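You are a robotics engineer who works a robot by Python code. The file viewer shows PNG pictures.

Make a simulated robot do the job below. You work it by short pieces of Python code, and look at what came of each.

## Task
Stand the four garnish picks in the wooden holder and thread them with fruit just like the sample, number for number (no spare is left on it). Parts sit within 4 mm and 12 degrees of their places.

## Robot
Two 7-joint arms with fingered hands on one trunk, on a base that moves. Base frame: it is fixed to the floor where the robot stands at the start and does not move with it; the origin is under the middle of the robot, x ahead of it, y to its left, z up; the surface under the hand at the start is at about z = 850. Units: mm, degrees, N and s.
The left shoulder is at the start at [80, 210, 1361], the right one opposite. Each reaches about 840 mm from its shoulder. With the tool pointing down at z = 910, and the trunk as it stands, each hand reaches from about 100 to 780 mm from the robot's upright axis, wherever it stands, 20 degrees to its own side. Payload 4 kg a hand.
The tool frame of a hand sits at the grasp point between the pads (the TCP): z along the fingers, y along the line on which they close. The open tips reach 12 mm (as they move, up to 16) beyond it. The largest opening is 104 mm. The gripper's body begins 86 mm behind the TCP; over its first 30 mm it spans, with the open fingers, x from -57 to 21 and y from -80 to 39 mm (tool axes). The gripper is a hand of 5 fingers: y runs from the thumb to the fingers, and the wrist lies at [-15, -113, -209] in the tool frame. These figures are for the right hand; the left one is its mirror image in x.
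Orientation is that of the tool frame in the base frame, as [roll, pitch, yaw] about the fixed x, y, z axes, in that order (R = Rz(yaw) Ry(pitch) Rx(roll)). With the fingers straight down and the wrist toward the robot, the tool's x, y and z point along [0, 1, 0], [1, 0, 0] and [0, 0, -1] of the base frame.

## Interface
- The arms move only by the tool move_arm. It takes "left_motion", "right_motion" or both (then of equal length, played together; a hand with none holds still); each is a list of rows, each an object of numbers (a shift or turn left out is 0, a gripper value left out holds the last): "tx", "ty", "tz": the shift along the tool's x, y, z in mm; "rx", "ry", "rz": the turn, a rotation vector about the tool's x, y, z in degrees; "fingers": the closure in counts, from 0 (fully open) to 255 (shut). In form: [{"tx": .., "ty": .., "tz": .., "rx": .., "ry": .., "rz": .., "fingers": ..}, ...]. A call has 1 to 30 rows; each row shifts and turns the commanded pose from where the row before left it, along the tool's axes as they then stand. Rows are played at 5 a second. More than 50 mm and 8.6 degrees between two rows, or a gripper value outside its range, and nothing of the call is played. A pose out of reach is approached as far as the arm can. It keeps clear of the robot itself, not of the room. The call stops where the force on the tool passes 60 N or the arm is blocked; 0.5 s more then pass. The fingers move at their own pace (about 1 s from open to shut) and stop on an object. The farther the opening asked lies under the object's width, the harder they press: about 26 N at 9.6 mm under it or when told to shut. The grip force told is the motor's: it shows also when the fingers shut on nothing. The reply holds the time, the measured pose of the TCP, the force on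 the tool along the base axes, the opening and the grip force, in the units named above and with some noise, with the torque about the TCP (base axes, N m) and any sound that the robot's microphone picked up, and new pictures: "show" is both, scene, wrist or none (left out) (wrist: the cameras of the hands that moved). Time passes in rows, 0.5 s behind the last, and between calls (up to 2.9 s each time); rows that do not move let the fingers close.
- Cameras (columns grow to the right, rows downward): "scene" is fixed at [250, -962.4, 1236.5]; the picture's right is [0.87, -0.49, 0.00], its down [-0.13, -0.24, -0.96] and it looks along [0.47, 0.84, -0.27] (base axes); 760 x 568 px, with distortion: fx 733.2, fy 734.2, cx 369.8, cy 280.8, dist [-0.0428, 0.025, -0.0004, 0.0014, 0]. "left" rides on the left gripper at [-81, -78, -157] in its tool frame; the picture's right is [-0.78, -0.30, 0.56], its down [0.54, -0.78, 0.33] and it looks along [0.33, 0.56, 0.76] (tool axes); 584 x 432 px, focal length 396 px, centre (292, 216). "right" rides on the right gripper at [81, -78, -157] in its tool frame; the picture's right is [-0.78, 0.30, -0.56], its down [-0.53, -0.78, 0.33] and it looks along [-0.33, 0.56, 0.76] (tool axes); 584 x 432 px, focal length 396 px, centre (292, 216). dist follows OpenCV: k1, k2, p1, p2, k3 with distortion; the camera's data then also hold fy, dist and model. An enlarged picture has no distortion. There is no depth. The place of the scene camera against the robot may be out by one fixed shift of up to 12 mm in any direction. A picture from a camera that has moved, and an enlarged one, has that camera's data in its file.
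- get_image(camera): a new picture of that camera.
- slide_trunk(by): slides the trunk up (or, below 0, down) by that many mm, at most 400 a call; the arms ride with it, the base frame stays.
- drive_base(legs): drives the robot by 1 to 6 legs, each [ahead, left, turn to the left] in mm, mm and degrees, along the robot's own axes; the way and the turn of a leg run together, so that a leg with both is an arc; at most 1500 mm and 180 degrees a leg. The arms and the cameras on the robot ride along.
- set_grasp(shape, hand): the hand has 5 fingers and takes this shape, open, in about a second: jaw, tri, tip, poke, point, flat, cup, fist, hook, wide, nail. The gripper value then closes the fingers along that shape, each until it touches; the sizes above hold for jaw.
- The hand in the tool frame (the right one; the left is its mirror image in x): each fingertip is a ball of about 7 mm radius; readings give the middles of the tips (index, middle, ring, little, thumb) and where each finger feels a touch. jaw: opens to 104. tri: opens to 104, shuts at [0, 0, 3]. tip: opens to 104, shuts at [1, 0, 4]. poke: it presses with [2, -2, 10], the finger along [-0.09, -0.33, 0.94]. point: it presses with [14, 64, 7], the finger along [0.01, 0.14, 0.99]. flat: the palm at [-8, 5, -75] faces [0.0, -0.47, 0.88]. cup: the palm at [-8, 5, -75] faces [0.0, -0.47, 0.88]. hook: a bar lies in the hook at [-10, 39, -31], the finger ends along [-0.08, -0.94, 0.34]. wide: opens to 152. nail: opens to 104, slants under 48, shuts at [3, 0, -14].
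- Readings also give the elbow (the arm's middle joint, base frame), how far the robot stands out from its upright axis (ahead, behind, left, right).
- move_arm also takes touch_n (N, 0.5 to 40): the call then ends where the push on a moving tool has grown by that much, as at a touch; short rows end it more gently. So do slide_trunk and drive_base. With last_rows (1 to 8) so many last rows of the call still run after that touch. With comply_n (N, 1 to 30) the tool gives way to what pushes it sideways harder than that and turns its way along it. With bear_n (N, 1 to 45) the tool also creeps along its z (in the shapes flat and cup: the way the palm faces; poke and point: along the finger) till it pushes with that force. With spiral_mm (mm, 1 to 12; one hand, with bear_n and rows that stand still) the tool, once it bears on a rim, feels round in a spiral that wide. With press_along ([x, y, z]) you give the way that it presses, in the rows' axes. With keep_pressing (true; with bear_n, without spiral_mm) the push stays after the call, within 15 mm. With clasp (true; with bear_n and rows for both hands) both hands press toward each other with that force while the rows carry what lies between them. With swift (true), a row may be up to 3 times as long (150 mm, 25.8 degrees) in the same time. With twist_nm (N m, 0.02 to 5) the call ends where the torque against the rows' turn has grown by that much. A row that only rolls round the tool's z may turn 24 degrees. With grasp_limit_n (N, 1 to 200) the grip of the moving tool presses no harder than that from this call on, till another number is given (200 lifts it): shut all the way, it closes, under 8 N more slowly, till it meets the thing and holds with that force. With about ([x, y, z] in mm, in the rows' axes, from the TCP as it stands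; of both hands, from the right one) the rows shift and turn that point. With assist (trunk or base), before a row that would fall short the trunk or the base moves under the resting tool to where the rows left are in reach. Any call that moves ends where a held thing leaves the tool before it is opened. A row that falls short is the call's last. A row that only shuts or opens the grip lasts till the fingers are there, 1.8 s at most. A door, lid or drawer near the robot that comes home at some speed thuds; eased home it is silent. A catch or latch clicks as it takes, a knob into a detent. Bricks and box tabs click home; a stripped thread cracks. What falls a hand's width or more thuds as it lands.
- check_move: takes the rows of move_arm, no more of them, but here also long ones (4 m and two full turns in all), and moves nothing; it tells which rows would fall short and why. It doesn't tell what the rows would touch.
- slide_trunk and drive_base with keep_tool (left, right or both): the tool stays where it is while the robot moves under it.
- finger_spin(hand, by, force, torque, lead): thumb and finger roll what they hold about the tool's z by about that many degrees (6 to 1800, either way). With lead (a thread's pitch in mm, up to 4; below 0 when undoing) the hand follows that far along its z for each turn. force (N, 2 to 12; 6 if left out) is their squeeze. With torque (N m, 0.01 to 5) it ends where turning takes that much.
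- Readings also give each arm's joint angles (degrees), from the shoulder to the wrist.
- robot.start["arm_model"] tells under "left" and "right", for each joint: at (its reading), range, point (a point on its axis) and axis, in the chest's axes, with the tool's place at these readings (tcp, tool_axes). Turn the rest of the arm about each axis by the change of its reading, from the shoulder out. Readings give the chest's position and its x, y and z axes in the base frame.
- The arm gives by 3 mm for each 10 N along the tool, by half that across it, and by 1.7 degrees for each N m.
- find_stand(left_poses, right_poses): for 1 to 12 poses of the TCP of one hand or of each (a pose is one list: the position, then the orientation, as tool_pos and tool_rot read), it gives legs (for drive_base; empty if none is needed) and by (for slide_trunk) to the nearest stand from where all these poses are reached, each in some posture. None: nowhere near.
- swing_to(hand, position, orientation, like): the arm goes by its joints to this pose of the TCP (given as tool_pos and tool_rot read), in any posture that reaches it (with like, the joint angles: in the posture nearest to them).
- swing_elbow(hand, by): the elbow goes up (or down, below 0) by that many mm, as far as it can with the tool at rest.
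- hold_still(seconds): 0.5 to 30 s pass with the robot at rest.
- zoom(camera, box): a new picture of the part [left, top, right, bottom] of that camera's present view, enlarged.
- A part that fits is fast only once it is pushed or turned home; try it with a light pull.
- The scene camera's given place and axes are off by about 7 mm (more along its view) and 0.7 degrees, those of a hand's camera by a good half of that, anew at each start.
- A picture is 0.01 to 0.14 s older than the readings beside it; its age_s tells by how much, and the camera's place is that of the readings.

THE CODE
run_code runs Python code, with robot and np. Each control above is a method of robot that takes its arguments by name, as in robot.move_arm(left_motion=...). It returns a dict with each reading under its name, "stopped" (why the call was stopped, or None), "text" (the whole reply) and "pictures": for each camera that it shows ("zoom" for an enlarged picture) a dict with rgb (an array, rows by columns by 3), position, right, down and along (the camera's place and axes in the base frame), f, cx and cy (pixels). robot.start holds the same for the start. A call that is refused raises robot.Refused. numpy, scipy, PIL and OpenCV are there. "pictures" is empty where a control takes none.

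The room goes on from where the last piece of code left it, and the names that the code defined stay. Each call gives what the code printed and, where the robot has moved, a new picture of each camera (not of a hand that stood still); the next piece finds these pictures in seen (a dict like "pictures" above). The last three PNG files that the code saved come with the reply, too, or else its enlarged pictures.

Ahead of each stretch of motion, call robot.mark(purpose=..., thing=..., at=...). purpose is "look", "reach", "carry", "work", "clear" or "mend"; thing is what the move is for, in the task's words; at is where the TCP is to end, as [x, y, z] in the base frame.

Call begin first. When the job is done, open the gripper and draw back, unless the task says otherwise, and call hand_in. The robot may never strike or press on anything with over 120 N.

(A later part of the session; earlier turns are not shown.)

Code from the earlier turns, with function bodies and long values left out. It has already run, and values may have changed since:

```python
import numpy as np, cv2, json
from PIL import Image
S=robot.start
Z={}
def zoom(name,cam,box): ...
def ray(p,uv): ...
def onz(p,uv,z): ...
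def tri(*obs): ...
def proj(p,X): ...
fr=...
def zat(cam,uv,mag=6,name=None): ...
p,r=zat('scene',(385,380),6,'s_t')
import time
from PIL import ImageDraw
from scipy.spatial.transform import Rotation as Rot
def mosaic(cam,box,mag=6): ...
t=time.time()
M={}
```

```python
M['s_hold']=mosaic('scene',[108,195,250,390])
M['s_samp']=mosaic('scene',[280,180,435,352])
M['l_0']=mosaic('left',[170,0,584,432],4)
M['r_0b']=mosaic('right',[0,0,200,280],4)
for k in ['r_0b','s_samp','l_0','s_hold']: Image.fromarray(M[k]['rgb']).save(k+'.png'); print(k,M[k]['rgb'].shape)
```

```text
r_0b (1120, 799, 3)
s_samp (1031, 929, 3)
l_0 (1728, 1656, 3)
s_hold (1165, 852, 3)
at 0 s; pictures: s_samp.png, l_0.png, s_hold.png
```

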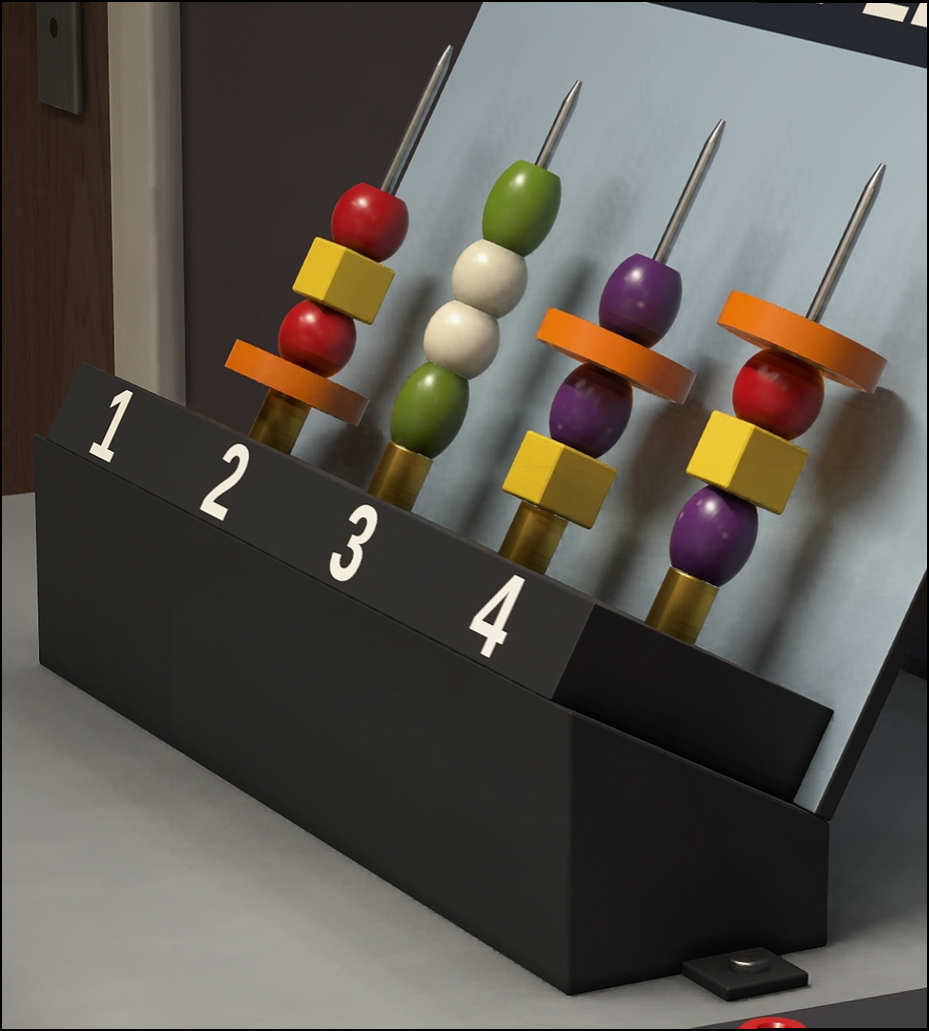

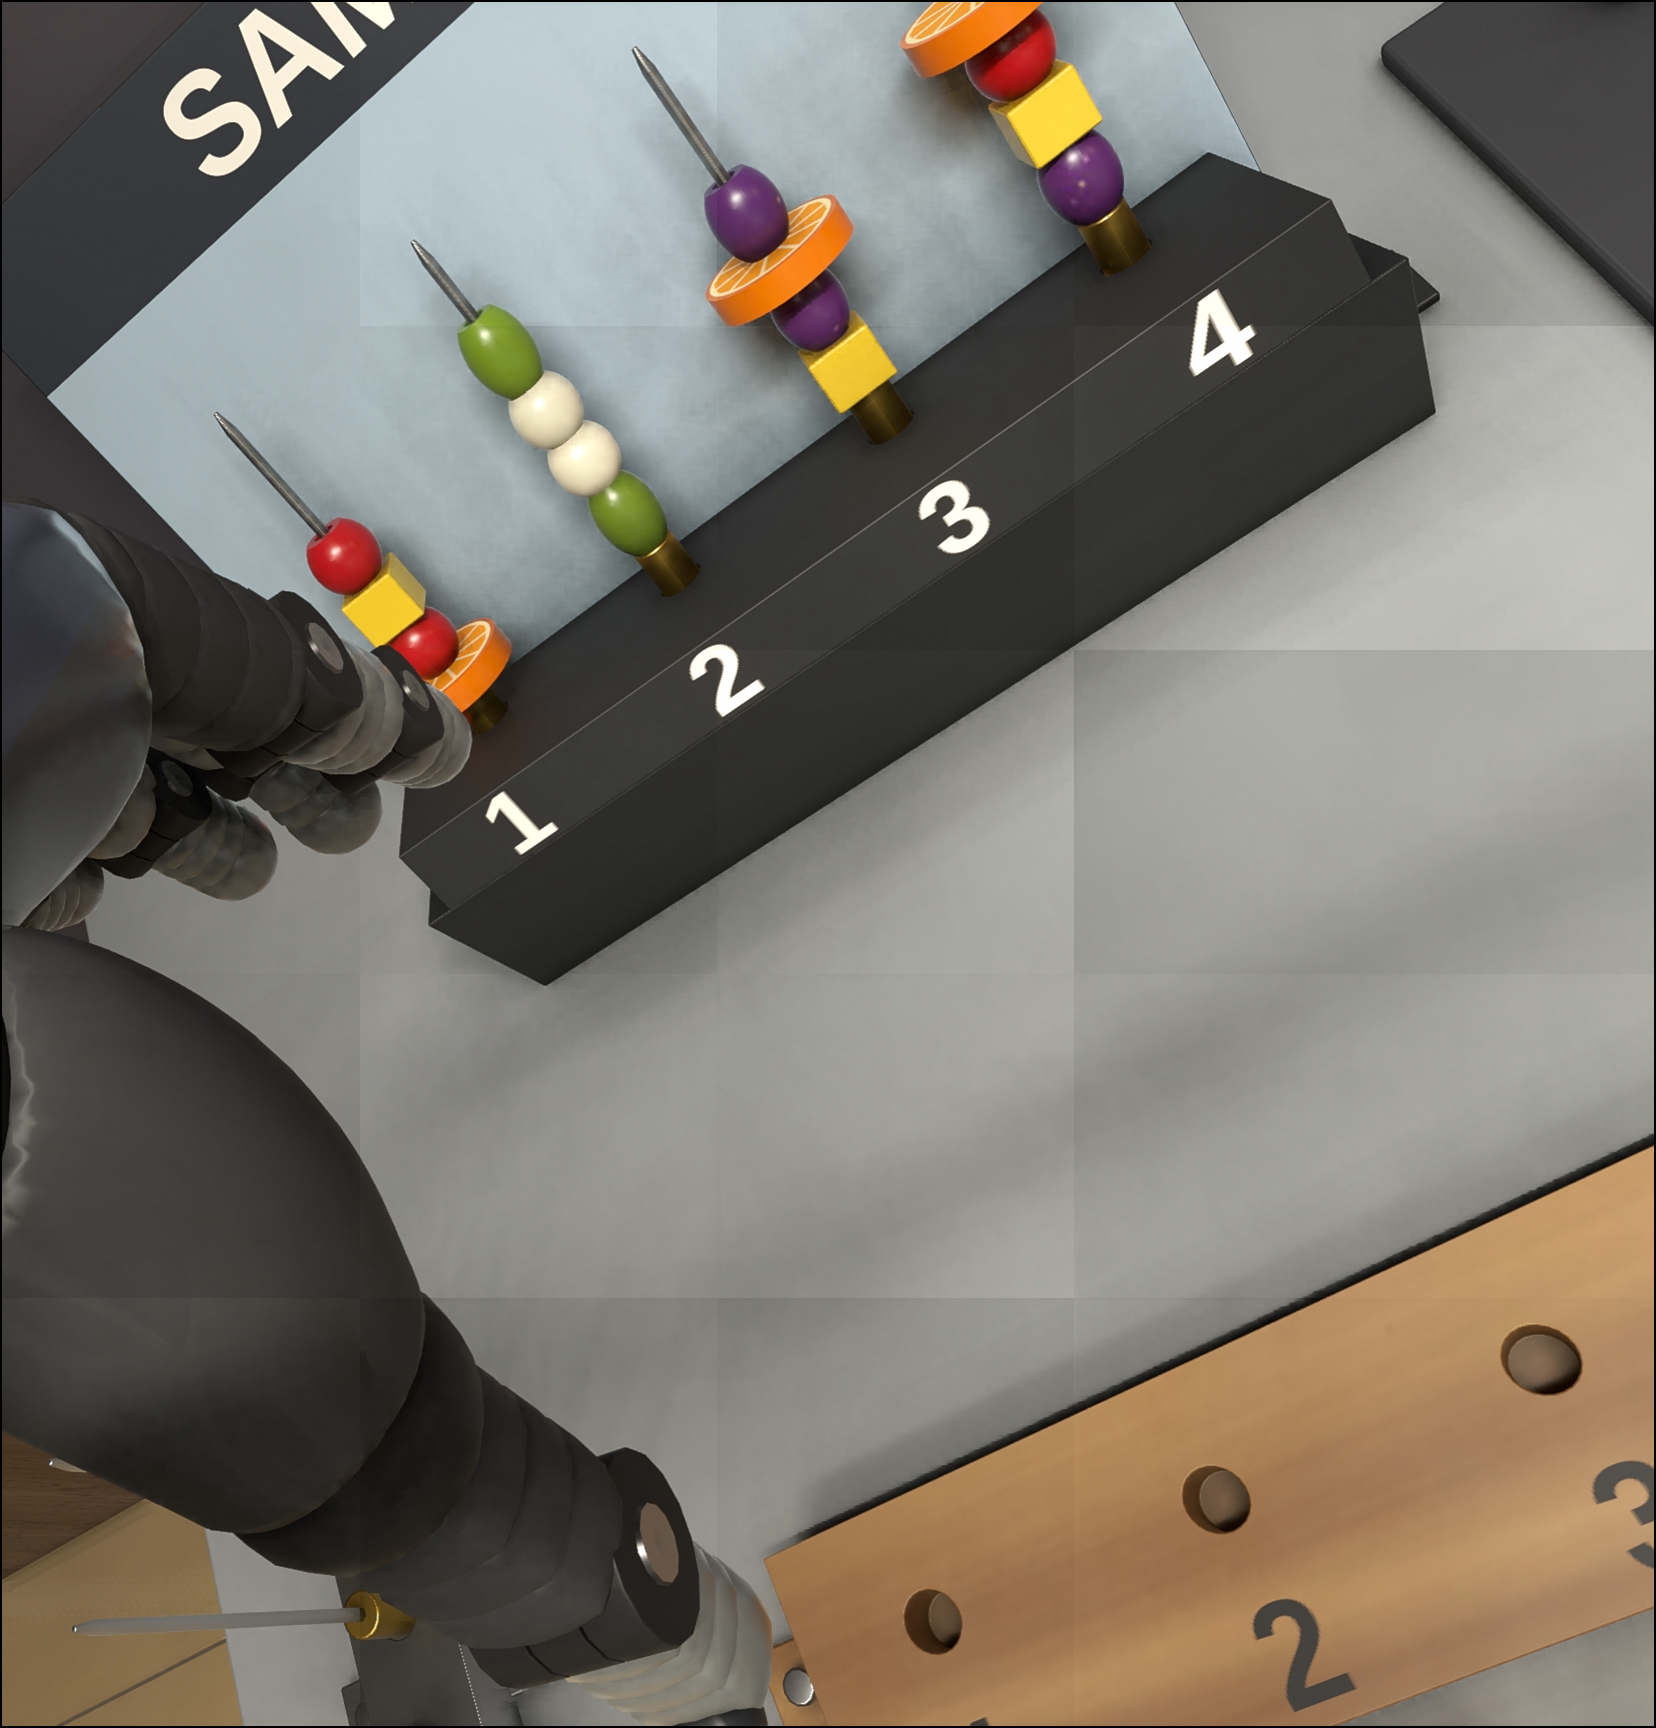

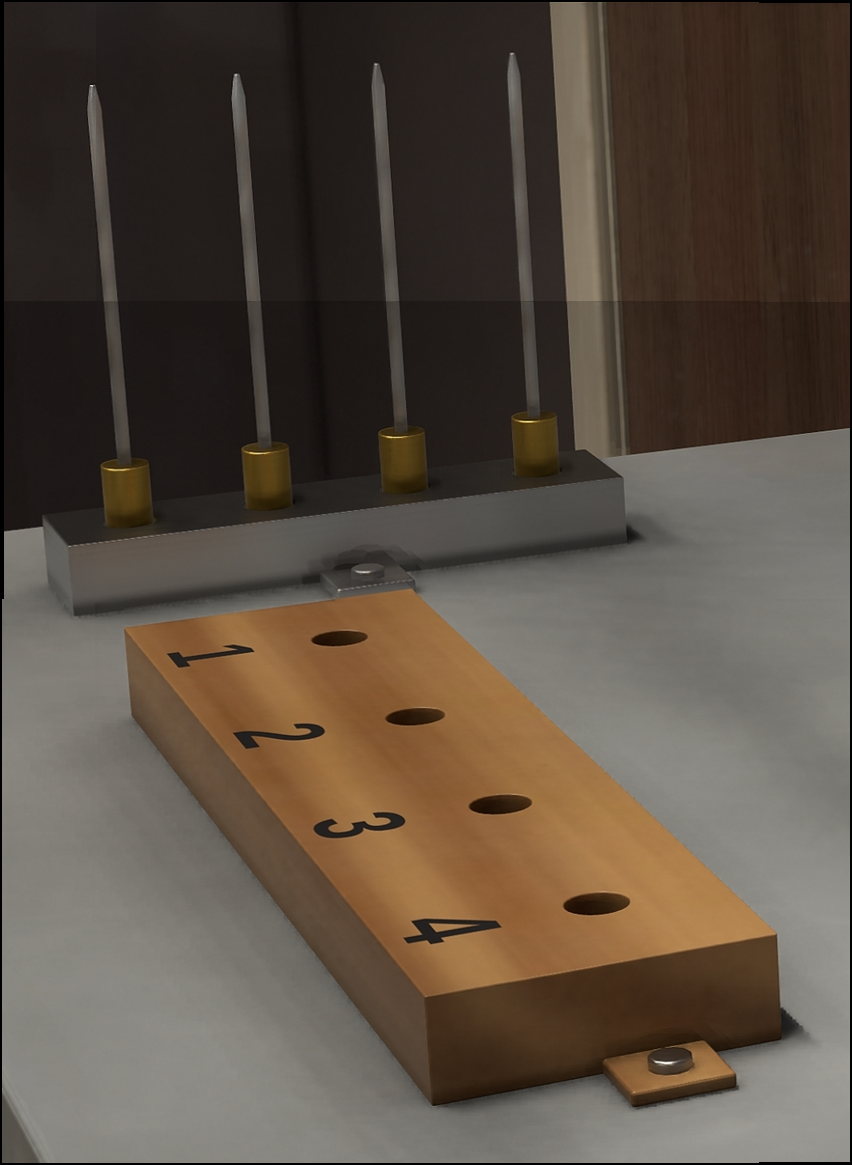

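View /workdir/runs/start0/r_0b.png

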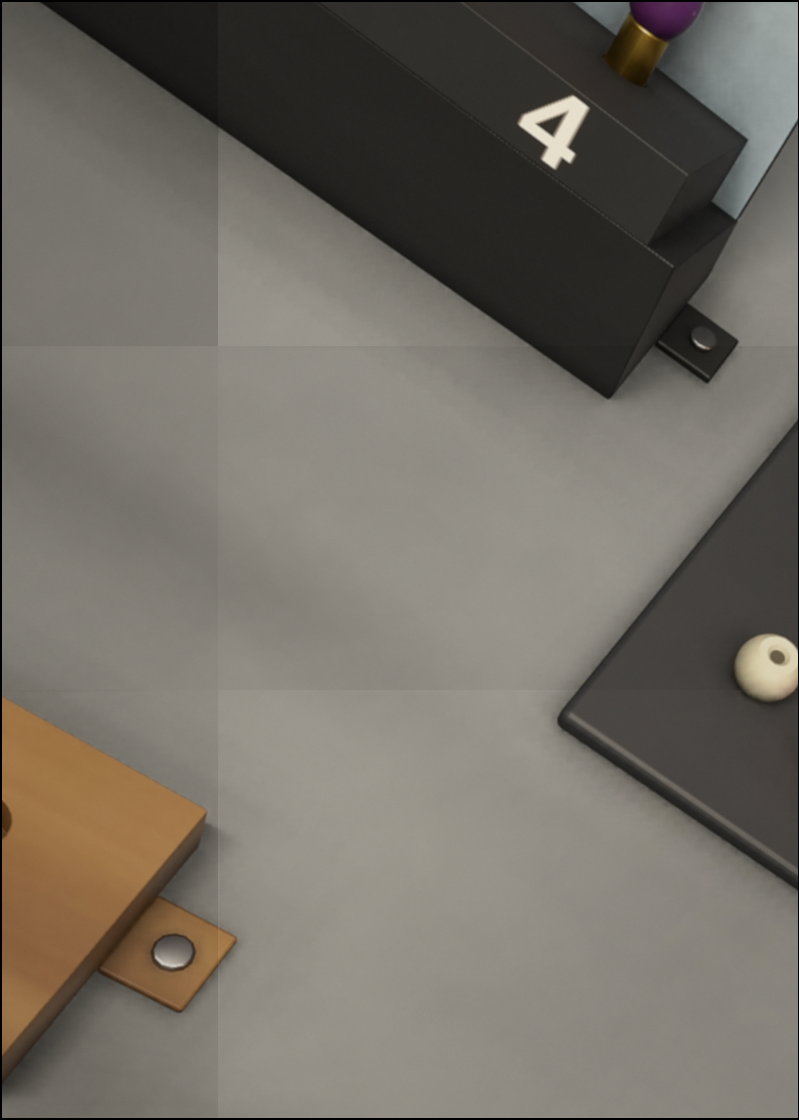

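```python
from scipy.optimize import least_squares
def camR(p):
    R=np.array([p['right'],p['down'],p['along']],float).T
    u,_,vt=np.linalg.svd(R);return u@vt
OBS=[]  # (picture, view id, point name, uv, sigma px)
def add(p,view,d,s=1.5):
    for k,uv in d.items(): OBS.append((p,view,k,np.array(uv,float),s))
add(M['s_fruit'],'s',dict(W1=(352.5,185.5),R1=(625,160),R2=(383,255),Y1=(562,304.5),G1=(783,271),P1=(969.5,87),O1=(1068,281),R3=(477,381),Y2=(847.5,406.5),G2=(621.5,459),W2=(923,489),G3=(730,613.5),P2=(1041.5,587.5),O3=(1407,764.5),O2=(1275.5,443),Y3=(1390.5,531.5),W3=(1572,591.5),P3=(1801,508.5),sscrew=(601,91.5),sb_br=(422,127),
  Y1a=(500,296),Y1b=(584,282),Y1c=(625,315),Y1d=(540,331),Y2a=(810,383),Y2b=(907,394),Y2c=(890,434),Y2d=(789,421),Y3a=(1316,523),Y3b=(1393,502),Y3c=(1468,540),Y3d=(1390,564)))
add(M['r_0'],'r0',dict(W1=(389,623.5),R1=(565.5,484.5),R2=(518.5,773.5),Y1=(686.5,794),G1=(834.5,709),P1=(725,250),O1=(898,535),R3=(737,984.5),Y2=(955,883),G2=(935.5,1100.5),W2=(1068.5,1001),G3=(1120.5,1292),P2=(1218,1131),O3=(1378,1160),sscrew=(276,147),sb_br=(134,238),
  Y1a=(636,795),Y1b=(672,740),Y1c=(737,793),Y1d=(701,848),Y2a=(913,851),Y2b=(972,842),Y2c=(997,913),Y2d=(938,924)))
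add(M['r_0b'],'r0',dict(hscrew=(173,952),hc_fr=(206,813),sb_br=(610,398),sb_tr=(673,267),sl_tr=(688,176),sl_far=(747,140),sscrew=(704,337.5)))
add(M['s_samp'],'s',dict(st1=(449.5,46),st2=(578,81),st3=(722,120.5),st4=(882,164),sb_br=(569,994),sb_tr=(571,712),sl_tr=(594,604),sl_far=(833,711),sb_bl=(40,663),sb_tl=(35,435),sl_tl=(81,362)))
add(M['l_0'],'l0',dict(st1=(216,414),st2=(413,241.5),st3=(635,48),sb_br=(1435,411),sb_tr=(1408,259),sl_tr=(1330,199),sl_far=(1208,152.5),sb_bl=(545,985.5),sb_tl=(429,925),sl_tl=(399,856),
  H1=(933,1621.5),H2=(1216.5,1499.5),H3=(1541,1359.5),hc_fl=(765,1559),T3=(74.5,1629),T4=(51,1463),F3=(362,1614)))
add(M['s_hold'],'s',dict(H1=(339.5,638),H2=(415,716.5),H3=(500.5,804),H4=(596.5,903.5),hc_fl=(412,589.5),hc_fr=(777,935),hc_nr=(426,996),hc_nl=(124,629),hscrew=(670,1056.5),
  T1=(92.5,85.5),T2=(236.5,74),T3=(376,63.5),T4=(512,53),F1=(124.5,463),F2=(265,446.5),F3=(401,430.5),F4=(533.5,414.5)))
# fingertip balls seen by the hand cameras: known base positions
def TR(rot): return Rot.from_euler('xyz',rot,degrees=True).as_matrix()
FIX=[] # (picture, view, base point, uv, sigma px)
def tipw(r,h,i): return np.array(r[h+'_tool_pos'])+TR(r[h+'_tool_rot'])@np.array(r[h+'_fingertips'][i])
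for i in range(5): print(i,proj(M['r_0'],tipw(S,'right',i)),proj(M['l_0'],tipw(S,'left',i)),proj(Z['s_hand'],tipw(S,'right',i)),proj(Z['s_hand'],tipw(S,'left',i)))
SAMEZ=[['W1','W2','W3'],['R1','R2','R3'],['Y1','Y2','Y3']+[a+b for a in('Y1','Y2','Y3') for b in 'abcd'],['G1','G2','G3'],['P1','P2','P3'],['O1','O2','O3'],['H1','H2','H3','H4','hc_fl','hc_fr','hc_nr','hc_nl'],['T1','T2','T3','T4'],['F1','F2','F3','F4'],['sb_br','sb_bl'],['sb_tr','sb_tl'],['sl_tr','sl_tl'],['st1','st2','st3','st4']]
ROWS=[['H1','H2','H3','H4'],['F1','F2','F3','F4'],['st1','st2','st3','st4']]
VERT=[('sb_br','sb_tr',.3),('sb_bl','sb_tl',.3)]+[('T%d'%i,'F%d'%i,2.) for i in (1,2,3,4)]
CAL={c:np.zeros(6) for c in('scene','left','right')};PT={};VW={}
def corr(p,d=None,v=None):
    d=CAL[p['cam']] if d is None else d
    R=camR(p);pos=np.array(p['position'],float)+R@d[:3];R2=R@Rot.from_rotvec(np.radians(d[3:])).as_matrix()
    if v is not None: pos=pos+v[:3];R2=Rot.from_rotvec(np.radians(v[3:])).as_matrix()@R2
    q=dict(p);q.update(position=pos,right=R2[:,0],down=R2[:,1],along=R2[:,2]);return q
def bundle(verbose=True):
    names=sorted({o[2] for o in OBS});views=sorted({o[1] for o in OBS+FIX if o[1]!='s'})
    for n in names:
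        if n not in PT:
            ob=[(corr(o[0]),o[3]) for o in OBS if o[2]==n];vs={o[1] for o in OBS if o[2]==n}
            PT[n]=tri(*ob)[0] if len(vs)>1 else onz(*ob[0],{'T':1010,'F':895,'s':1040}.get(n[0],885))
    x0=np.concatenate([CAL[c] for c in CAL]+[VW.get(v,np.zeros(6)) for v in views]+[PT[n] for n in names])
    def un(x):
        C={c:x[6*i:6*i+6] for i,c in enumerate(CAL)};V={v:x[18+6*i:24+6*i] for i,v in enumerate(views)}
        o=18+6*len(views);return C,V,{n:x[o+3*i:o+3*i+3] for i,n in enumerate(names)}
    def res(x,rep=False):
        C,V,P=un(x);r=[];cache={}
        for j,(p,v,n,uv,s) in enumerate(OBS+FIX):
            if id(p) not in cache: cache[id(p)]=corr(p,C[p['cam']],V.get(v))
            e=(proj(cache[id(p)],P[n] if isinstance(n,str) else n)-uv)
            if rep and np.linalg.norm(e)>2.2*s: print('  big',v,n,e)
            r+=list(e/s)
        r+=list(C['scene']/[7,7,9,.5,.5,.5])+list(C['left']/[2.5,2.5,3,.3,.3,.3])+list(C['right']/[2.5,2.5,3,.3,.3,.3])
        for v in V: r+=list(V[v]/[.3,.3,.3,.05,.05,.05])
        for g in SAMEZ:
            z=np.array([P[n][2] for n in g if n in P]);r+=list((z-z.mean())/.15)
        for g in ROWS:
            r+=list((P[g[0]]-2*P[g[1]]+P[g[2]])/.3)+list((P[g[1]]-2*P[g[2]]+P[g[3]])/.3)
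        for a,b,s in VERT: r+=list((P[a]-P[b])[:2]/s)
        return np.array(r)
    s=least_squares(res,x0,loss='soft_l1',f_scale=2.,x_scale='jac')
    C,V,P=un(s.x);CAL.update(C);VW.update(V);PT.update(P);res(s.x,True)
    cov=np.linalg.pinv(s.jac.T@s.jac);sd=un(np.sqrt(np.diag(cov)))
    print('cost',s.cost,len(s.fun),len(x0))
    for c in CAL: print(c,np.round(CAL[c],2).tolist(),np.round(sd[0][c],2).tolist())
    if verbose:
        for n in names:
            if len(n)==2 or n in('sb_br','hscrew','hc_fl','hc_fr','hc_nl','hc_nr'): print(n,PT[n],sd[2][n])
bundle()
```

```text
0 [1081.8  813.4] [423.7 765.6] [558.5 481.1] [514.2 414. ]
1 [1210.2  911. ] [334.4 835.8] [578. 489.] [501.7 412.8]
2 [1374.1  985.1] [233.6 872.2] [600.2 480.7] [496.3 403.4]
3 [1614.  1023.5] [ 67.9 911. ] [604.7 423.7] [476.3 363.5]
4 [ 680.  2168.9] [ 694.  1669.3] [199.7 499.5] [261.5 418.4]
cost 12.042136405336993 332 207
scene [-1.06, 2.99, -2.76, 0.2, -0.15, -0.33] [4.18, 3.53, 7.21, 0.07, 0.2, 0.12]
left [0.94, 1.34, -1.31, -0.03, 0.22, 0.03] [2.22, 2.09, 2.25, 0.19, 0.16, 0.17]
right [0.52, -2.25, 0.76, 0.28, -0.27, 0.41] [2.03, 2.2, 2.12, 0.2, 0.18, 0.17]
F1 [488.3 342.5 897.3] [2.8 4.9 4.2]
F2 [529.8 342.5 897.3] [2.9 4.7 4.2]
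F3 [571.3 342.4 897.3] [3.1 4.6 4.2]
F4 [612.8 342.4 897.3] [3.3 4.7 4.2]
G1 [ 722.8 -282.9  891.7] [3.4 2.8 4.2]
G2 [ 646.6 -342.6  891.6] [3.  3.1 4.2]
G3 [ 630.1 -403.3  891.6] [2.9 3.4 4.2]
H1 [510.9 181.9 882.8] [2.6 3.3 4.3]
H2 [510.9 104.8 882.8] [2.5 2.8 4.3]
H3 [510.9  27.6 882.8] [2.4 2.4 4.3]
H4 [510.9 -49.5 882.8] [2.3 2.2 4.3]
O1 [ 795.  -284.1  875.6] [3.9 3.  4.4]
O2 [ 780.3 -368.1  875.6] [3.9 3.5 4.4]
O3 [ 716.3 -476.7  875.6] [3.5 4.1 4.4]
P1 [ 824.9 -208.2  889.5] [4.1 2.7 4.3]
P2 [ 685.  -417.8  889.5] [3.3 3.6 4.2]
P3 [ 824.4 -458.5  889.5] [4.3 4.  4.3]
R1 [ 735.2 -203.6  886.6] [3.5 2.5 4.3]
R2 [ 661.9 -225.7  886.6] [3.  2.5 4.3]
R3 [ 646.9 -290.   886.6] [2.9 2.7 4.3]
T1 [ 488.5  342.6 1011.6] [2.8 5.1 3.4]
T2 [ 530.   342.7 1011.6] [2.9 5.  3.4]
T3 [ 571.5  342.9 1011.6] [3.  4.6 3.4]
T4 [ 612.9  342.5 1011.6] [3.2 4.6 3.4]
W1 [ 676.3 -186.4  885.7] [3.1 2.4 4.3]
W2 [ 695.1 -369.3  885.7] [3.3 3.3 4.3]
W3 [ 770.4 -457.5  885.7] [3.9 4.  4.3]
Y1 [ 683.6 -261.5  884.4] [3.1 2.7 4.3]
Y2 [ 705.8 -330.4  884.4] [3.3 3.1 4.3]
Y3 [ 760.7 -422.   884.3] [3.8 3.7 4.3]
hc_fl [540.6 218.9 882.8] [2.7 3.6 4.3]
hc_fr [540.3 -87.1 882.7] [2.4 2.1 4.3]
hc_nl [461.5 218.6 882.8] [2.5 3.9 4.3]
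hc_nr [462.  -86.4 882.8] [2.2 2.4 4.3]
hscrew [511.  -98.9 863.5] [2.3 2.1 4.5]
sb_br [745.  -96.7 857.4] [3.6 2.4 4.5]
at 0 s; pictures: none, as the robot has not moved
```

```python
M['s_tips']=mosaic('scene',[115,85,285,170])
def overlay(p,pts,name,rad=None,v=None,crop=None,scale=1):
    q=corr(p,v=v);im=Image.fromarray(p['rgb']).copy()
    if crop is None: crop=(0,0,im.size[0],im.size[1])
    im=im.crop(crop); im=im.resize((int(im.size[0]*scale),int(im.size[1]*scale)),Image.BICUBIC);d=ImageDraw.Draw(im)
    for k,X in pts.items():
        u,w=(proj(q,X)+.5-crop[:2])*scale-.5
        d.line([u-4,w,u+4,w],fill=(0,255,255));d.line([u,w-4,u,w+4],fill=(0,255,255));d.text((u+6,w+4),k,fill=(0,255,255))
        if rad:
            r=scale*q['f']*rad/((np.array(X)-q['position'])@q['along']);d.ellipse([u-r,w-r,u+r,w+r],outline=(0,255,0))
    if name: im.save(name+'.png')
    return im
overlay(M['s_tips'],{h[0]+str(i):tipw(S,h,i) for h in('left','right') for i in range(5)},'ov',7,scale=1.5)
print({h[0]+str(i):proj(M['s_tips'],tipw(S,h,i)) for h in('left','right') for i in range(5)})
```

```text
{'l0': array([670.3, 305.3]), 'l1': array([646.6, 303. ]), 'l2': array([636.3, 285.2]), 'l3': array([598.1, 209.3]), 'l4': array([189.8, 313.7]), 'r0': array([754.5, 432.8]), 'r1': array([791.7, 448. ]), 'r2': array([833.8, 432.1]), 'r3': array([842.4, 323.6]), 'r4': array([ 72.2, 467.9])}
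at 0 s; pictures: ov.png
```

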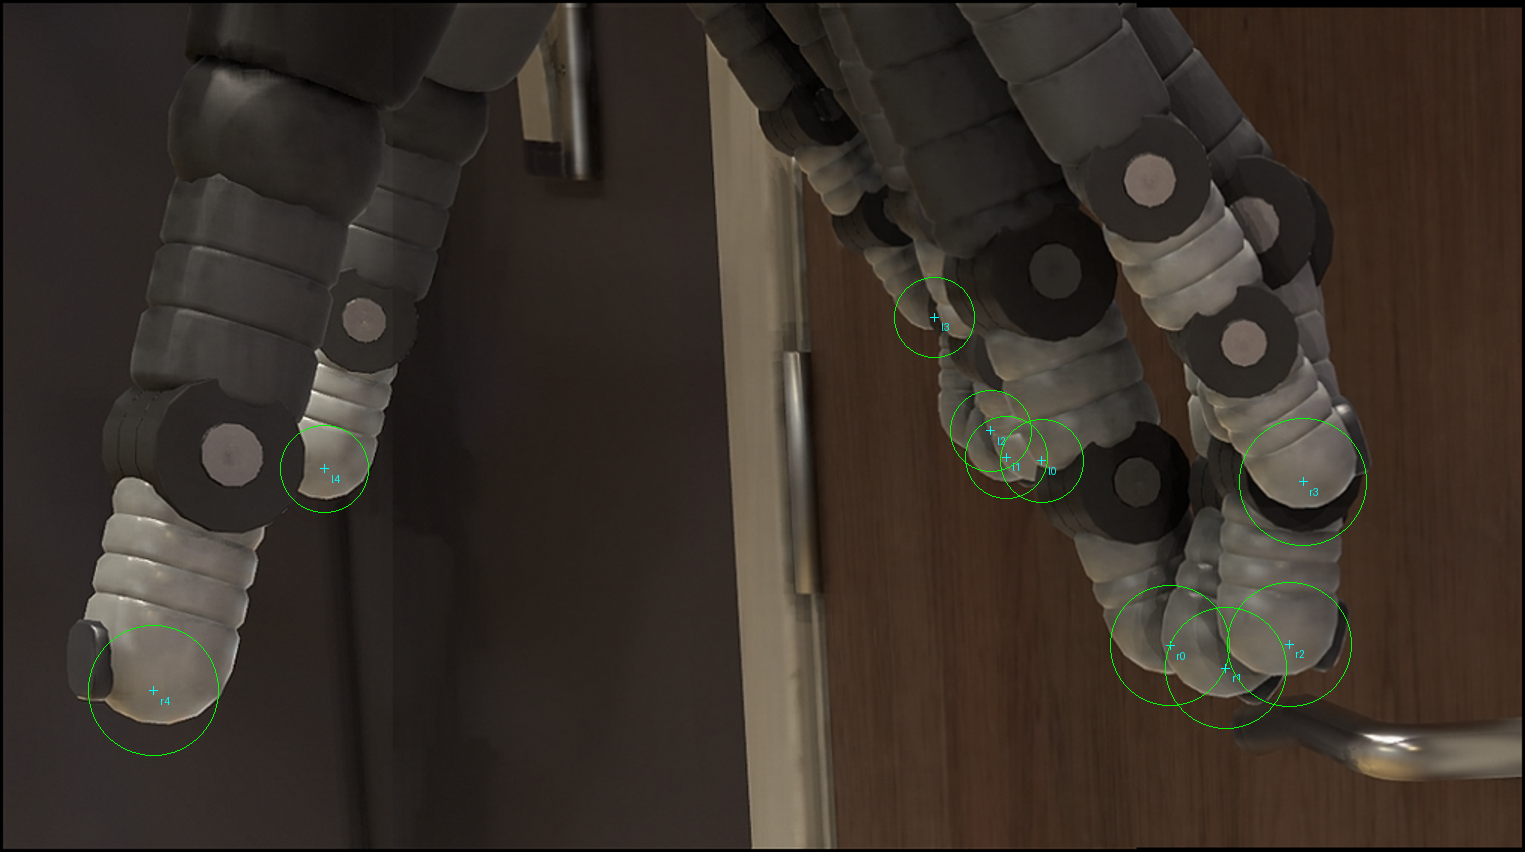

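```python
for (h,i),uv in {('right',4):(158,653),('right',2):(1282,613),('right',3):(1298,447),('right',1):(1223,635),('left',4):(326,449)}.items():
    FIX.append((M['s_tips'],'s',tipw(S,h,i),np.array(uv)/1.5,7.))
for i,uv in enumerate([(1113,832),(1244,930),(1396,1002)]): FIX.append((M['r_0'],'r0',tipw(S,'right',i),np.array(uv,float),12.))
for i,uv in enumerate([(421,738),(332,805),(229,852)]): FIX.append((M['l_0'],'l0',tipw(S,'left',i),np.array(uv,float),9.))
bundle()
def size(p,X,px):
    q=corr(p);return px*((np.array(X)-q['position'])@q['along'])/q['f']
def zof(p,uv,xy):
    o,d=ray(corr(p),uv);t=((np.array(xy[:2])-o[:2])@d[:2])/(d[:2]@d[:2]);return (o+t*d)[2]
sf=M['s_fruit']
for k,w in dict(R3=117,G2=108,W2=116,P2=121,O1=208,O3=271).items(): print(k,'dia',round(size(sf,PT[k],w),1))
print('cube side',[round(np.linalg.norm(PT[y+a]-PT[y+b]),1) for y in('Y1','Y2','Y3') for a,b in('ab','bc','cd','da')])
for y in('Y1','Y2','Y3'): print(y,[round(np.degrees(np.arctan2(*(PT[y+b]-PT[y+a])[[1,0]]))%90,1) for a,b in('ab','bc','cd','da')])
print('board z',zof(sf,(539,407),PT['Y1d']),zof(sf,(1386,652),PT['Y3d']))
sh=M['s_hold']
print('ferrule',size(sh,PT['F1'],48.5),'shaft',size(sh,PT['F1'],14.5),'hole',size(sh,PT['H4'],66),size(sh,PT['H1'],56),'bore',size(M['r_0'],PT['W1'],25),'chamfer',size(sf,PT['O3'],48))
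print('stand top',zof(sh,(128,521),PT['F1']),'holder bottom',zof(sh,(433,1105),PT['hc_nr']))
```

```text
cost 14.675084669268717 354 207
scene [0.66, 8.08, -9.97, 0.2, -0.16, -0.32] [2.01, 1.14, 3.72, 0.06, 0.13, 0.11]
left [-0.29, 3.32, 0.94, -0.07, 0.22, 0.05] [0.98, 1.0, 1.04, 0.18, 0.15, 0.12]
right [-1.22, -0.93, 1.24, 0.3, -0.31, 0.41] [0.99, 0.98, 1.13, 0.17, 0.15, 0.12]
F1 [488.3 349.2 890.8] [1.4 2.8 1.5]
F2 [530.3 349.1 890.8] [1.4 2.4 1.5]
F3 [572.3 349.  890.8] [1.5 2.1 1.5]
F4 [614.2 348.9 890.8] [1.6 2.2 1.5]
G1 [ 725.4 -283.4  885. ] [1.2 1.3 1.4]
G2 [ 648.3 -343.8  885. ] [1.  1.4 1.4]
G3 [ 631.6 -405.2  885. ] [1.  1.6 1.4]
H1 [511.2 186.6 876.1] [1.2 1.3 1.4]
H2 [511.2 108.6 876.1] [1.  1.1 1.4]
H3 [511.2  30.5 876.1] [0.9 1.  1.4]
H4 [511.2 -47.5 876.1] [0.9 1.  1.4]
O1 [ 798.4 -284.6  868.8] [1.5 1.4 1.6]
O2 [ 783.5 -369.5  868.8] [1.6 1.8 1.6]
O3 [ 718.9 -479.3  868.8] [1.3 2.  1.5]
P1 [ 828.6 -207.9  882.8] [1.6 1.3 1.5]
P2 [ 687.2 -419.8  882.9] [1.2 1.7 1.5]
P3 [ 828.1 -461.   882.8] [1.9 2.  1.5]
R1 [ 737.9 -203.3  880. ] [1.2 1.1 1.5]
R2 [ 663.8 -225.7  879.9] [1.  1.  1.4]
R3 [ 648.6 -290.7  879.9] [1.  1.2 1.4]
T1 [ 488.6  349.2 1006.4] [1.5 3.1 1.1]
T2 [ 530.5  349.3 1006.4] [1.5 2.9 1.1]
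T3 [ 572.5  349.5 1006.4] [1.4 2.1 1.1]
T4 [ 614.3  349.1 1006.4] [1.5 2.1 1.1]
W1 [ 678.4 -185.9  879. ] [1.  1.  1.5]
W2 [ 697.4 -370.8  879. ] [1.2 1.5 1.5]
W3 [ 773.4 -460.   879. ] [1.7 2.  1.5]
Y1 [ 685.8 -261.8  877.6] [1.1 1.2 1.5]
Y2 [ 708.2 -331.5  877.7] [1.2 1.4 1.5]
Y3 [ 763.6 -424.1  877.6] [1.5 1.8 1.5]
hc_fl [541.2 224.  876.1] [1.2 1.5 1.4]
hc_fr [540.8 -85.5 876. ] [0.8 0.9 1.4]
hc_nl [461.2 223.7 876.1] [1.2 2.3 1.4]
hc_nr [461.7 -84.8 876.1] [0.9 1.4 1.4]
hscrew [511.2 -97.4 856.6] [0.8 0.9 1.5]
sb_br [747.8 -95.2 850.4] [1.3 1.  1.6]
R3 dia 22.9
G2 dia 20.0
W2 dia 21.5
P2 dia 21.1
O1 dia 44.4
O3 dia 45.4
cube side [np.float64(18.9), np.float64(19.3), np.float64(18.9), np.float64(19.2), np.float64(19.1), np.float64(19.0), np.float64(19.4), np.float64(19.0), np.float64(18.4), np.float64(18.7), np.float64(19.1), np.float64(19.3)]
Y1 [np.float64(84.1), np.float64(83.9), np.float64(83.6), np.float64(83.9)]
Y2 [np.float64(43.9), np.float64(44.3), np.float64(44.0), np.float64(43.2)]
Y3 [np.float64(89.9), np.float64(3.6), np.float64(1.8), np.float64(1.6)]
board z 860.6264098262568 860.2487040030051
ferrule 14.70160238583543 shaft 4.395324424631211 hole 15.169504605226727 15.405547553968901 bore 5.409333405983001 chamfer 8.046979350667398
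stand top 872.5857939632517 holder bottom 850.5299974017581
at 0 s; pictures: none, as the robot has not moved
```

```python
sc=dict(S['pictures']['scene']);sc['cam']='scene'
for uv in [(63,290),(130,415),(209,566),(284,264),(500,305),(750,452),(560,531)]: print(uv,onz(corr(sc),uv,850))
robot.mark(purpose='reach',thing='garnish pick',at=[488,349,884])
r=robot.set_grasp(shape='tip',hand='left')
r=robot.set_grasp(shape='tip',hand='right');print(r['text'])
R_tip=r
zoom('s_hand2','scene',[70,0,300,180])
```

```text
(63, 290) [383.4 435.6 850. ]
(130, 415) [ 382.6 -156.3  850. ]
(209, 566) [ 380.  -468.5  850. ]
(284, 264) [821.6 421.9 850. ]
(500, 305) [1039.1  -23.5  850. ]
(750, 452) [ 940.3 -564.5  850. ]
(560, 531) [ 663.6 -570.3  850. ]
clock: 1.8
left_tool_pos: [552.9, 114.2, 1159.0]
left_tool_rot: [-179.8, -0.1, 89.9]
left_force: [-0.8, 0.2, -0.5]
left_wrist_torque: [0.01, -0.02, -0.01]
left_gripper_width: 103.9
left_finger_force: 0.0
left_shape: tip
left_fingertips: [[-0.3, 58.0, 2.0], [8.6, -3.7, -46.8], [24.9, -7.0, -55.4], [36.0, -7.9, -61.3], [0.3, -60.1, 1.4]]
left_joint angles: [-7.7, 42.7, -6.6, 97.5, -4.1, -103.9, 11.8]
left_elbow: [269.4, 187.8, 1126.4]
right_tool_pos: [453.3, -235.8, 1162.0]
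right_tool_rot: [-180.0, -0.1, 90.0]
right_force: [0.5, -0.1, 0.4]
right_wrist_torque: [0.01, -0.02, 0.05]
right_gripper_width: 103.5
right_finger_force: 0.0
right_shape: tip
right_fingertips: [[-0.1, 58.1, 2.3], [-8.5, -3.5, -42.8], [-24.9, -8.2, -50.2], [-35.8, -8.6, -54.5], [0.1, -59.2, 2.1]]
right_joint angles: [19.1, 32.4, -11.7, 121.0, 11.6, -115.2, 1.5]
right_elbow: [217.6, -262.0, 1098.0]
trunk travel left (down, up): [-736.0, 104.0]
robot x, y, heading: [1.7, -1.2, 0.3]
stands out: [621.0, 270.0, 282.0, 315.0]
chest position: [3.6, -0.3, 1361.3]
chest axes: [[1.0, 0.0, -0.0026], [0.0, 1.0, 0.0004], [0.0026, -0.0004, 1.0]]
s_hand2 {'position': array([ 250. , -962.4, 1236.5]), 'right': array([ 0.9, -0.5,  0. ]), 'down': array([-0.1, -0.2, -1. ]), 'along': array([ 0.5,  0.8, -0.3]), 'f': 2277.7, 'cx': 960.4, 'cy': 881.3, 'age_s': 0.12, 'rgb': (568, 760, 3)}
at 2 s; pictures: scene, s_hand2.png
```

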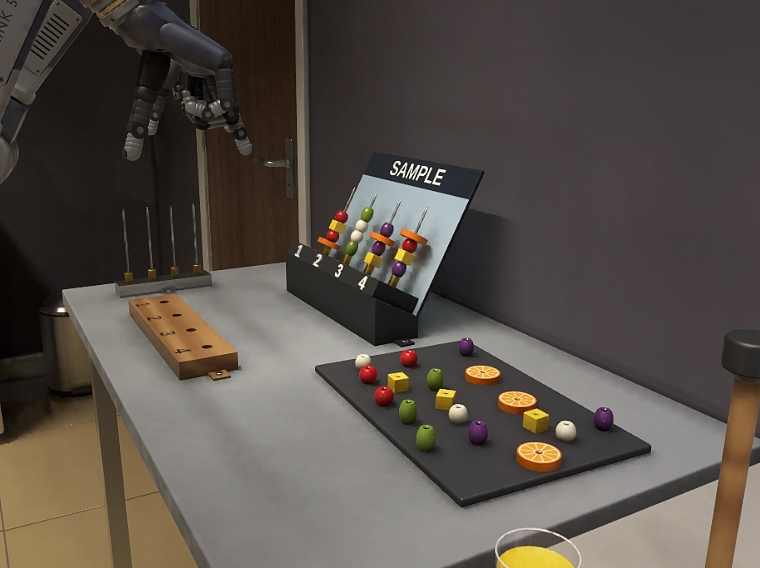

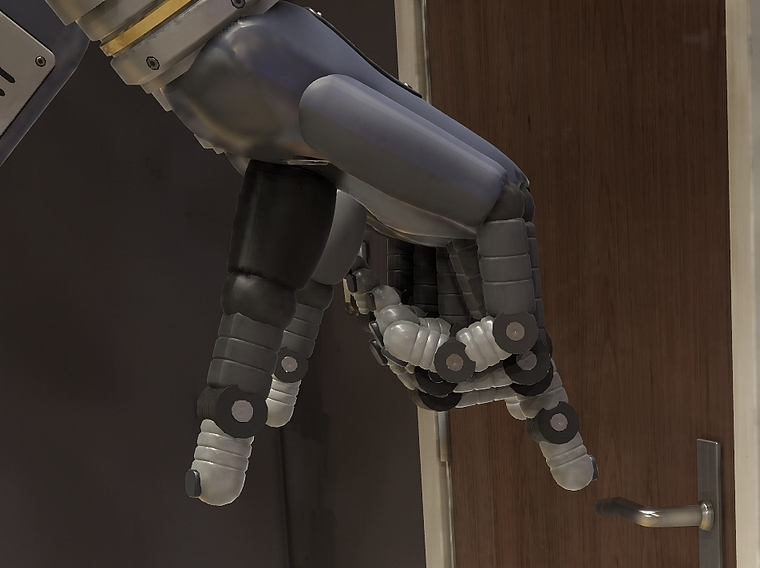

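```python
r=robot.hold_still(seconds=0.5);R_tip=r;print(r['right_fingertips'],r['left_fingertips'])
M['s_rh']=mosaic('scene',[90,0,270,170])
M['r_rh']=mosaic('right',[200,100,584,432],3)
M['l_lh']=mosaic('left',[0,100,384,432],2)
def toolw(r,h,X): return np.array(r[h+'_tool_pos'])+TR(r[h+'_tool_rot'])@np.array(X,float)
def intool(r,h,X): return TR(r[h+'_tool_rot']).T@(np.array(X,float)-r[h+'_tool_pos'])
overlay(M['s_rh'],{'r'+str(i):tipw(r,'right',i) for i in range(5)},'ov',7)
overlay(M['r_rh'],{'r'+str(i):tipw(r,'right',i) for i in range(5)},'ov2',7)
overlay(M['l_lh'],{'l'+str(i):tipw(r,'left',i) for i in range(5)},'ov3',7)
```

```text
[[0.0, 58.8, 1.7], [-9.0, -3.6, -47.5], [-25.0, -8.2, -52.9], [-36.2, -9.2, -59.9], [0.3, -60.0, 1.8]] [[-0.3, 58.0, 2.0], [8.6, -3.7, -46.8], [24.9, -7.0, -55.4], [36.0, -8.4, -62.5], [0.3, -60.1, 1.4]]
at 2 s; pictures: scene, ov.png, ov2.png, ov3.png
```

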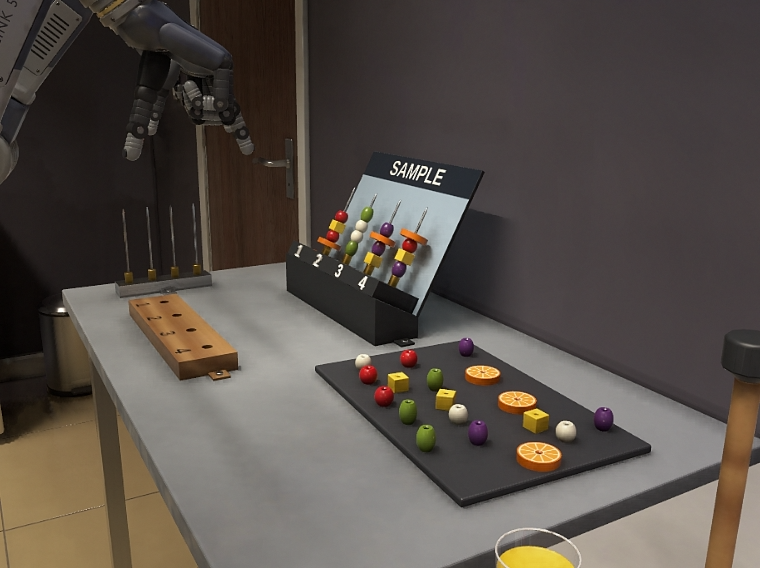

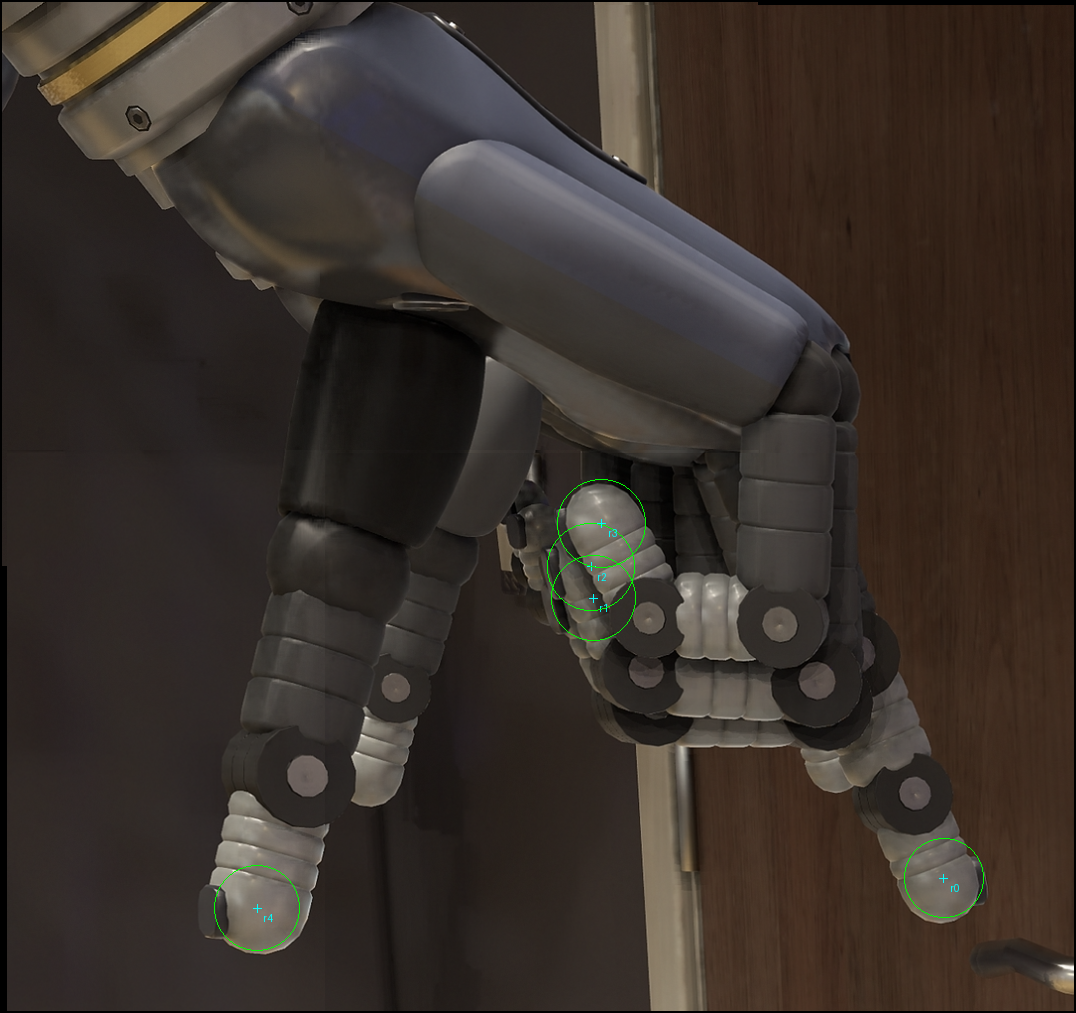

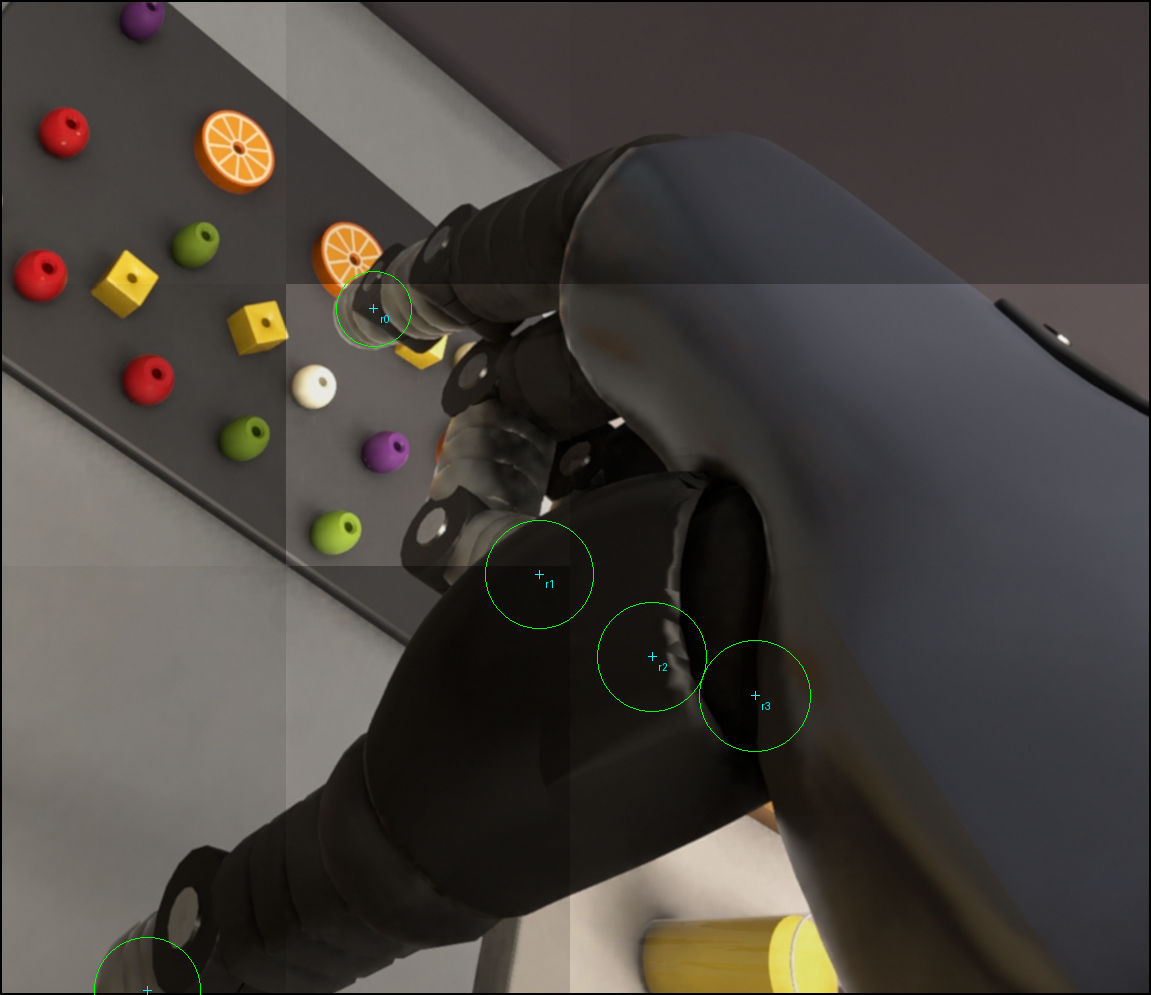

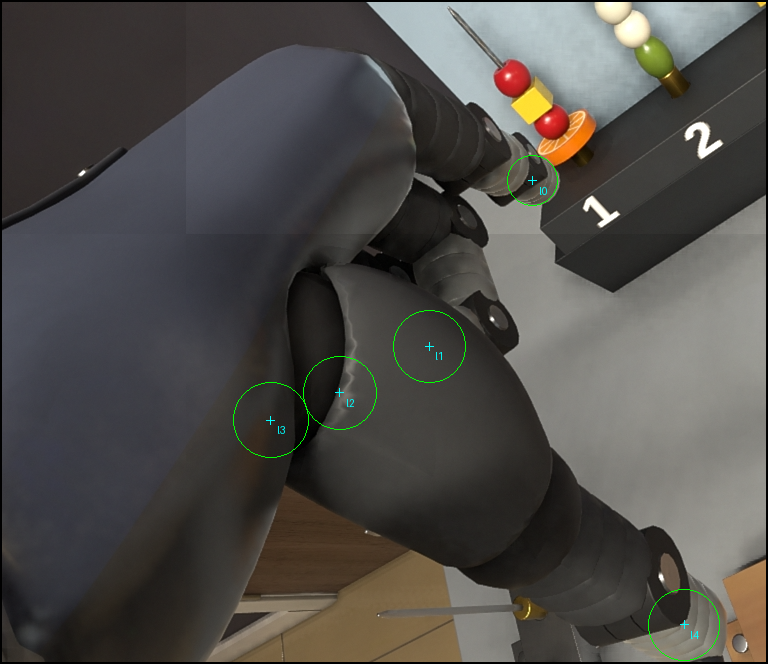

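```python
def ontoolx(p,uv,r,h,x):
    o,d=ray(corr(p),uv);R=TR(r[h+'_tool_rot']);o=intool(r,h,o);d=R.T@d;return o+d*(x-o[0])/d[0]
for n,uv,x in [('lit DIP',(650,618),-45),('lit PIP',(779,624),-49),('lit MCP',(800,385),-50),('ring DIP',(646,672),-32),('ring PIP',(817,680),-35),('mid DIP',(655,703),-16),('mid PIP',(832,706),-17),('idx DIP',(914,793),-6),('idx PIP',(858,655),-4),('th IP',(307,776),-8),('th MCP',(340,570),0),('th base',(400,330),0),('ulnar base',(470,200),-50),('flange',(140,118),-45)]:
    print(n,ontoolx(M['s_rh'],uv,R_tip,'right',x))
def ontool_tri(obs,r,h): 
    X,e=tri(*[(corr(p),uv) for p,uv in obs]);return intool(r,h,X),e
for n,uv,x in [('mid DIP',(432,527),-3),('mid PIP',(472,373),-3),('idx PIP',(437,243),11),('th IP',(183,915),9)]:
    print('rcam',n,ontoolx(M['r_rh'],uv,R_tip,'right',x))
# arm model
AM=S['arm_model']
def fk(h,q):
    m=AM[h];R=np.eye(3);t=np.zeros(3);pts=[]
    for i in range(7):
        p=np.array(m['point'][i]);pts.append(R@p+t)
        Ri=Rot.from_rotvec(np.array(m['axis'][i])/np.linalg.norm(m['axis'][i])*np.radians(q[i]-m['at'][i])).as_matrix()
        t=R@(p-Ri@p)+t;R=R@Ri
    return R@np.array(m['tcp'])+t,R@np.array(m['tool_axes']).T,pts
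def Rtool(h,yaw,tilt):
    """yaw: heading of tool y from base x; tilt: lean to the little finger's side"""
    y=np.array([np.cos(np.radians(yaw)),np.sin(np.radians(yaw)),0]);z=np.array([0,0,-1.]);x=np.cross(y,z)
    R=np.array([x,y,z]).T
    return R@Rot.from_euler('y',tilt if h=='right' else -tilt,degrees=True).as_matrix()
print('up in tool',Rtool('right',90,22).T@[0,0,1],Rtool('left',90,30).T@[0,0,1])
def eul(R): return Rot.from_matrix(R).as_euler('xyz',degrees=True)
def pose6(p,R): return [float(a) for a in list(p)+list(eul(R))]
rp=[pose6(PT[k]*[1,1,0]+[0,0,z],Rtool('right',90,22)) for k in('H1','H4') for z in(900,1040)]
rp+=[pose6(PT[k]*[1,1,0]+[0,0,z],Rtool('right',yw,22)) for k,yw,z in[('P3',-30,872),('P3',-30,940),('P1',0,872),('O3',-20,870),('R2',45,870),('O1',0,870)]]
lp=[pose6(PT[k]*[1,1,0]+[0,0,z],Rtool('left',90,30)) for k in('F1','F4','H1','H4') for z in(886,940)]
print(robot.find_stand(right_poses=rp)['text'])
print(robot.find_stand(left_poses=lp)['text'])
print(robot.find_stand(left_poses=lp,right_poses=rp)['text'])
```

```text
lit DIP [-45.   -4.9 -45.5]
lit PIP [-49.   14.9 -44.4]
lit MCP [-50.   19.9 -81.2]
ring DIP [-32.   -2.2 -36.5]
ring PIP [-35.   25.5 -34.8]
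mid DIP [-16.    3.7 -30.7]
mid PIP [-17.   33.9 -29.6]
idx DIP [ -6.   51.7 -13.8]
idx PIP [ -4.   43.4 -37.3]
th IP [ -8.  -52.1 -19.9]
th MCP [  0.  -42.5 -52.1]
th base [  0.  -30.1 -89.7]
ulnar base [ -50.   -30.4 -107.4]
flange [ -45.   -76.6 -117.6]
rcam mid DIP [ -3.    4.7 -30.2]
rcam mid PIP [ -3.   32.5 -30.2]
rcam idx PIP [ 11.   48.4 -32.3]
rcam th IP [  9.  -53.1 -17.4]
up in tool [ 0.4  0.  -0.9] [-0.5  0.  -0.9]
legs: [[150.0, -75.0, 0.0], [0.0, 0.0, 15.0]]
by: -100.0
legs: [[0.0, -75.0, 0.0]]
by: -100.0
legs: [[150.0, -75.0, 0.0], [0.0, 0.0, 15.0]]
by: -100.0
at 2 s; pictures: scene
```

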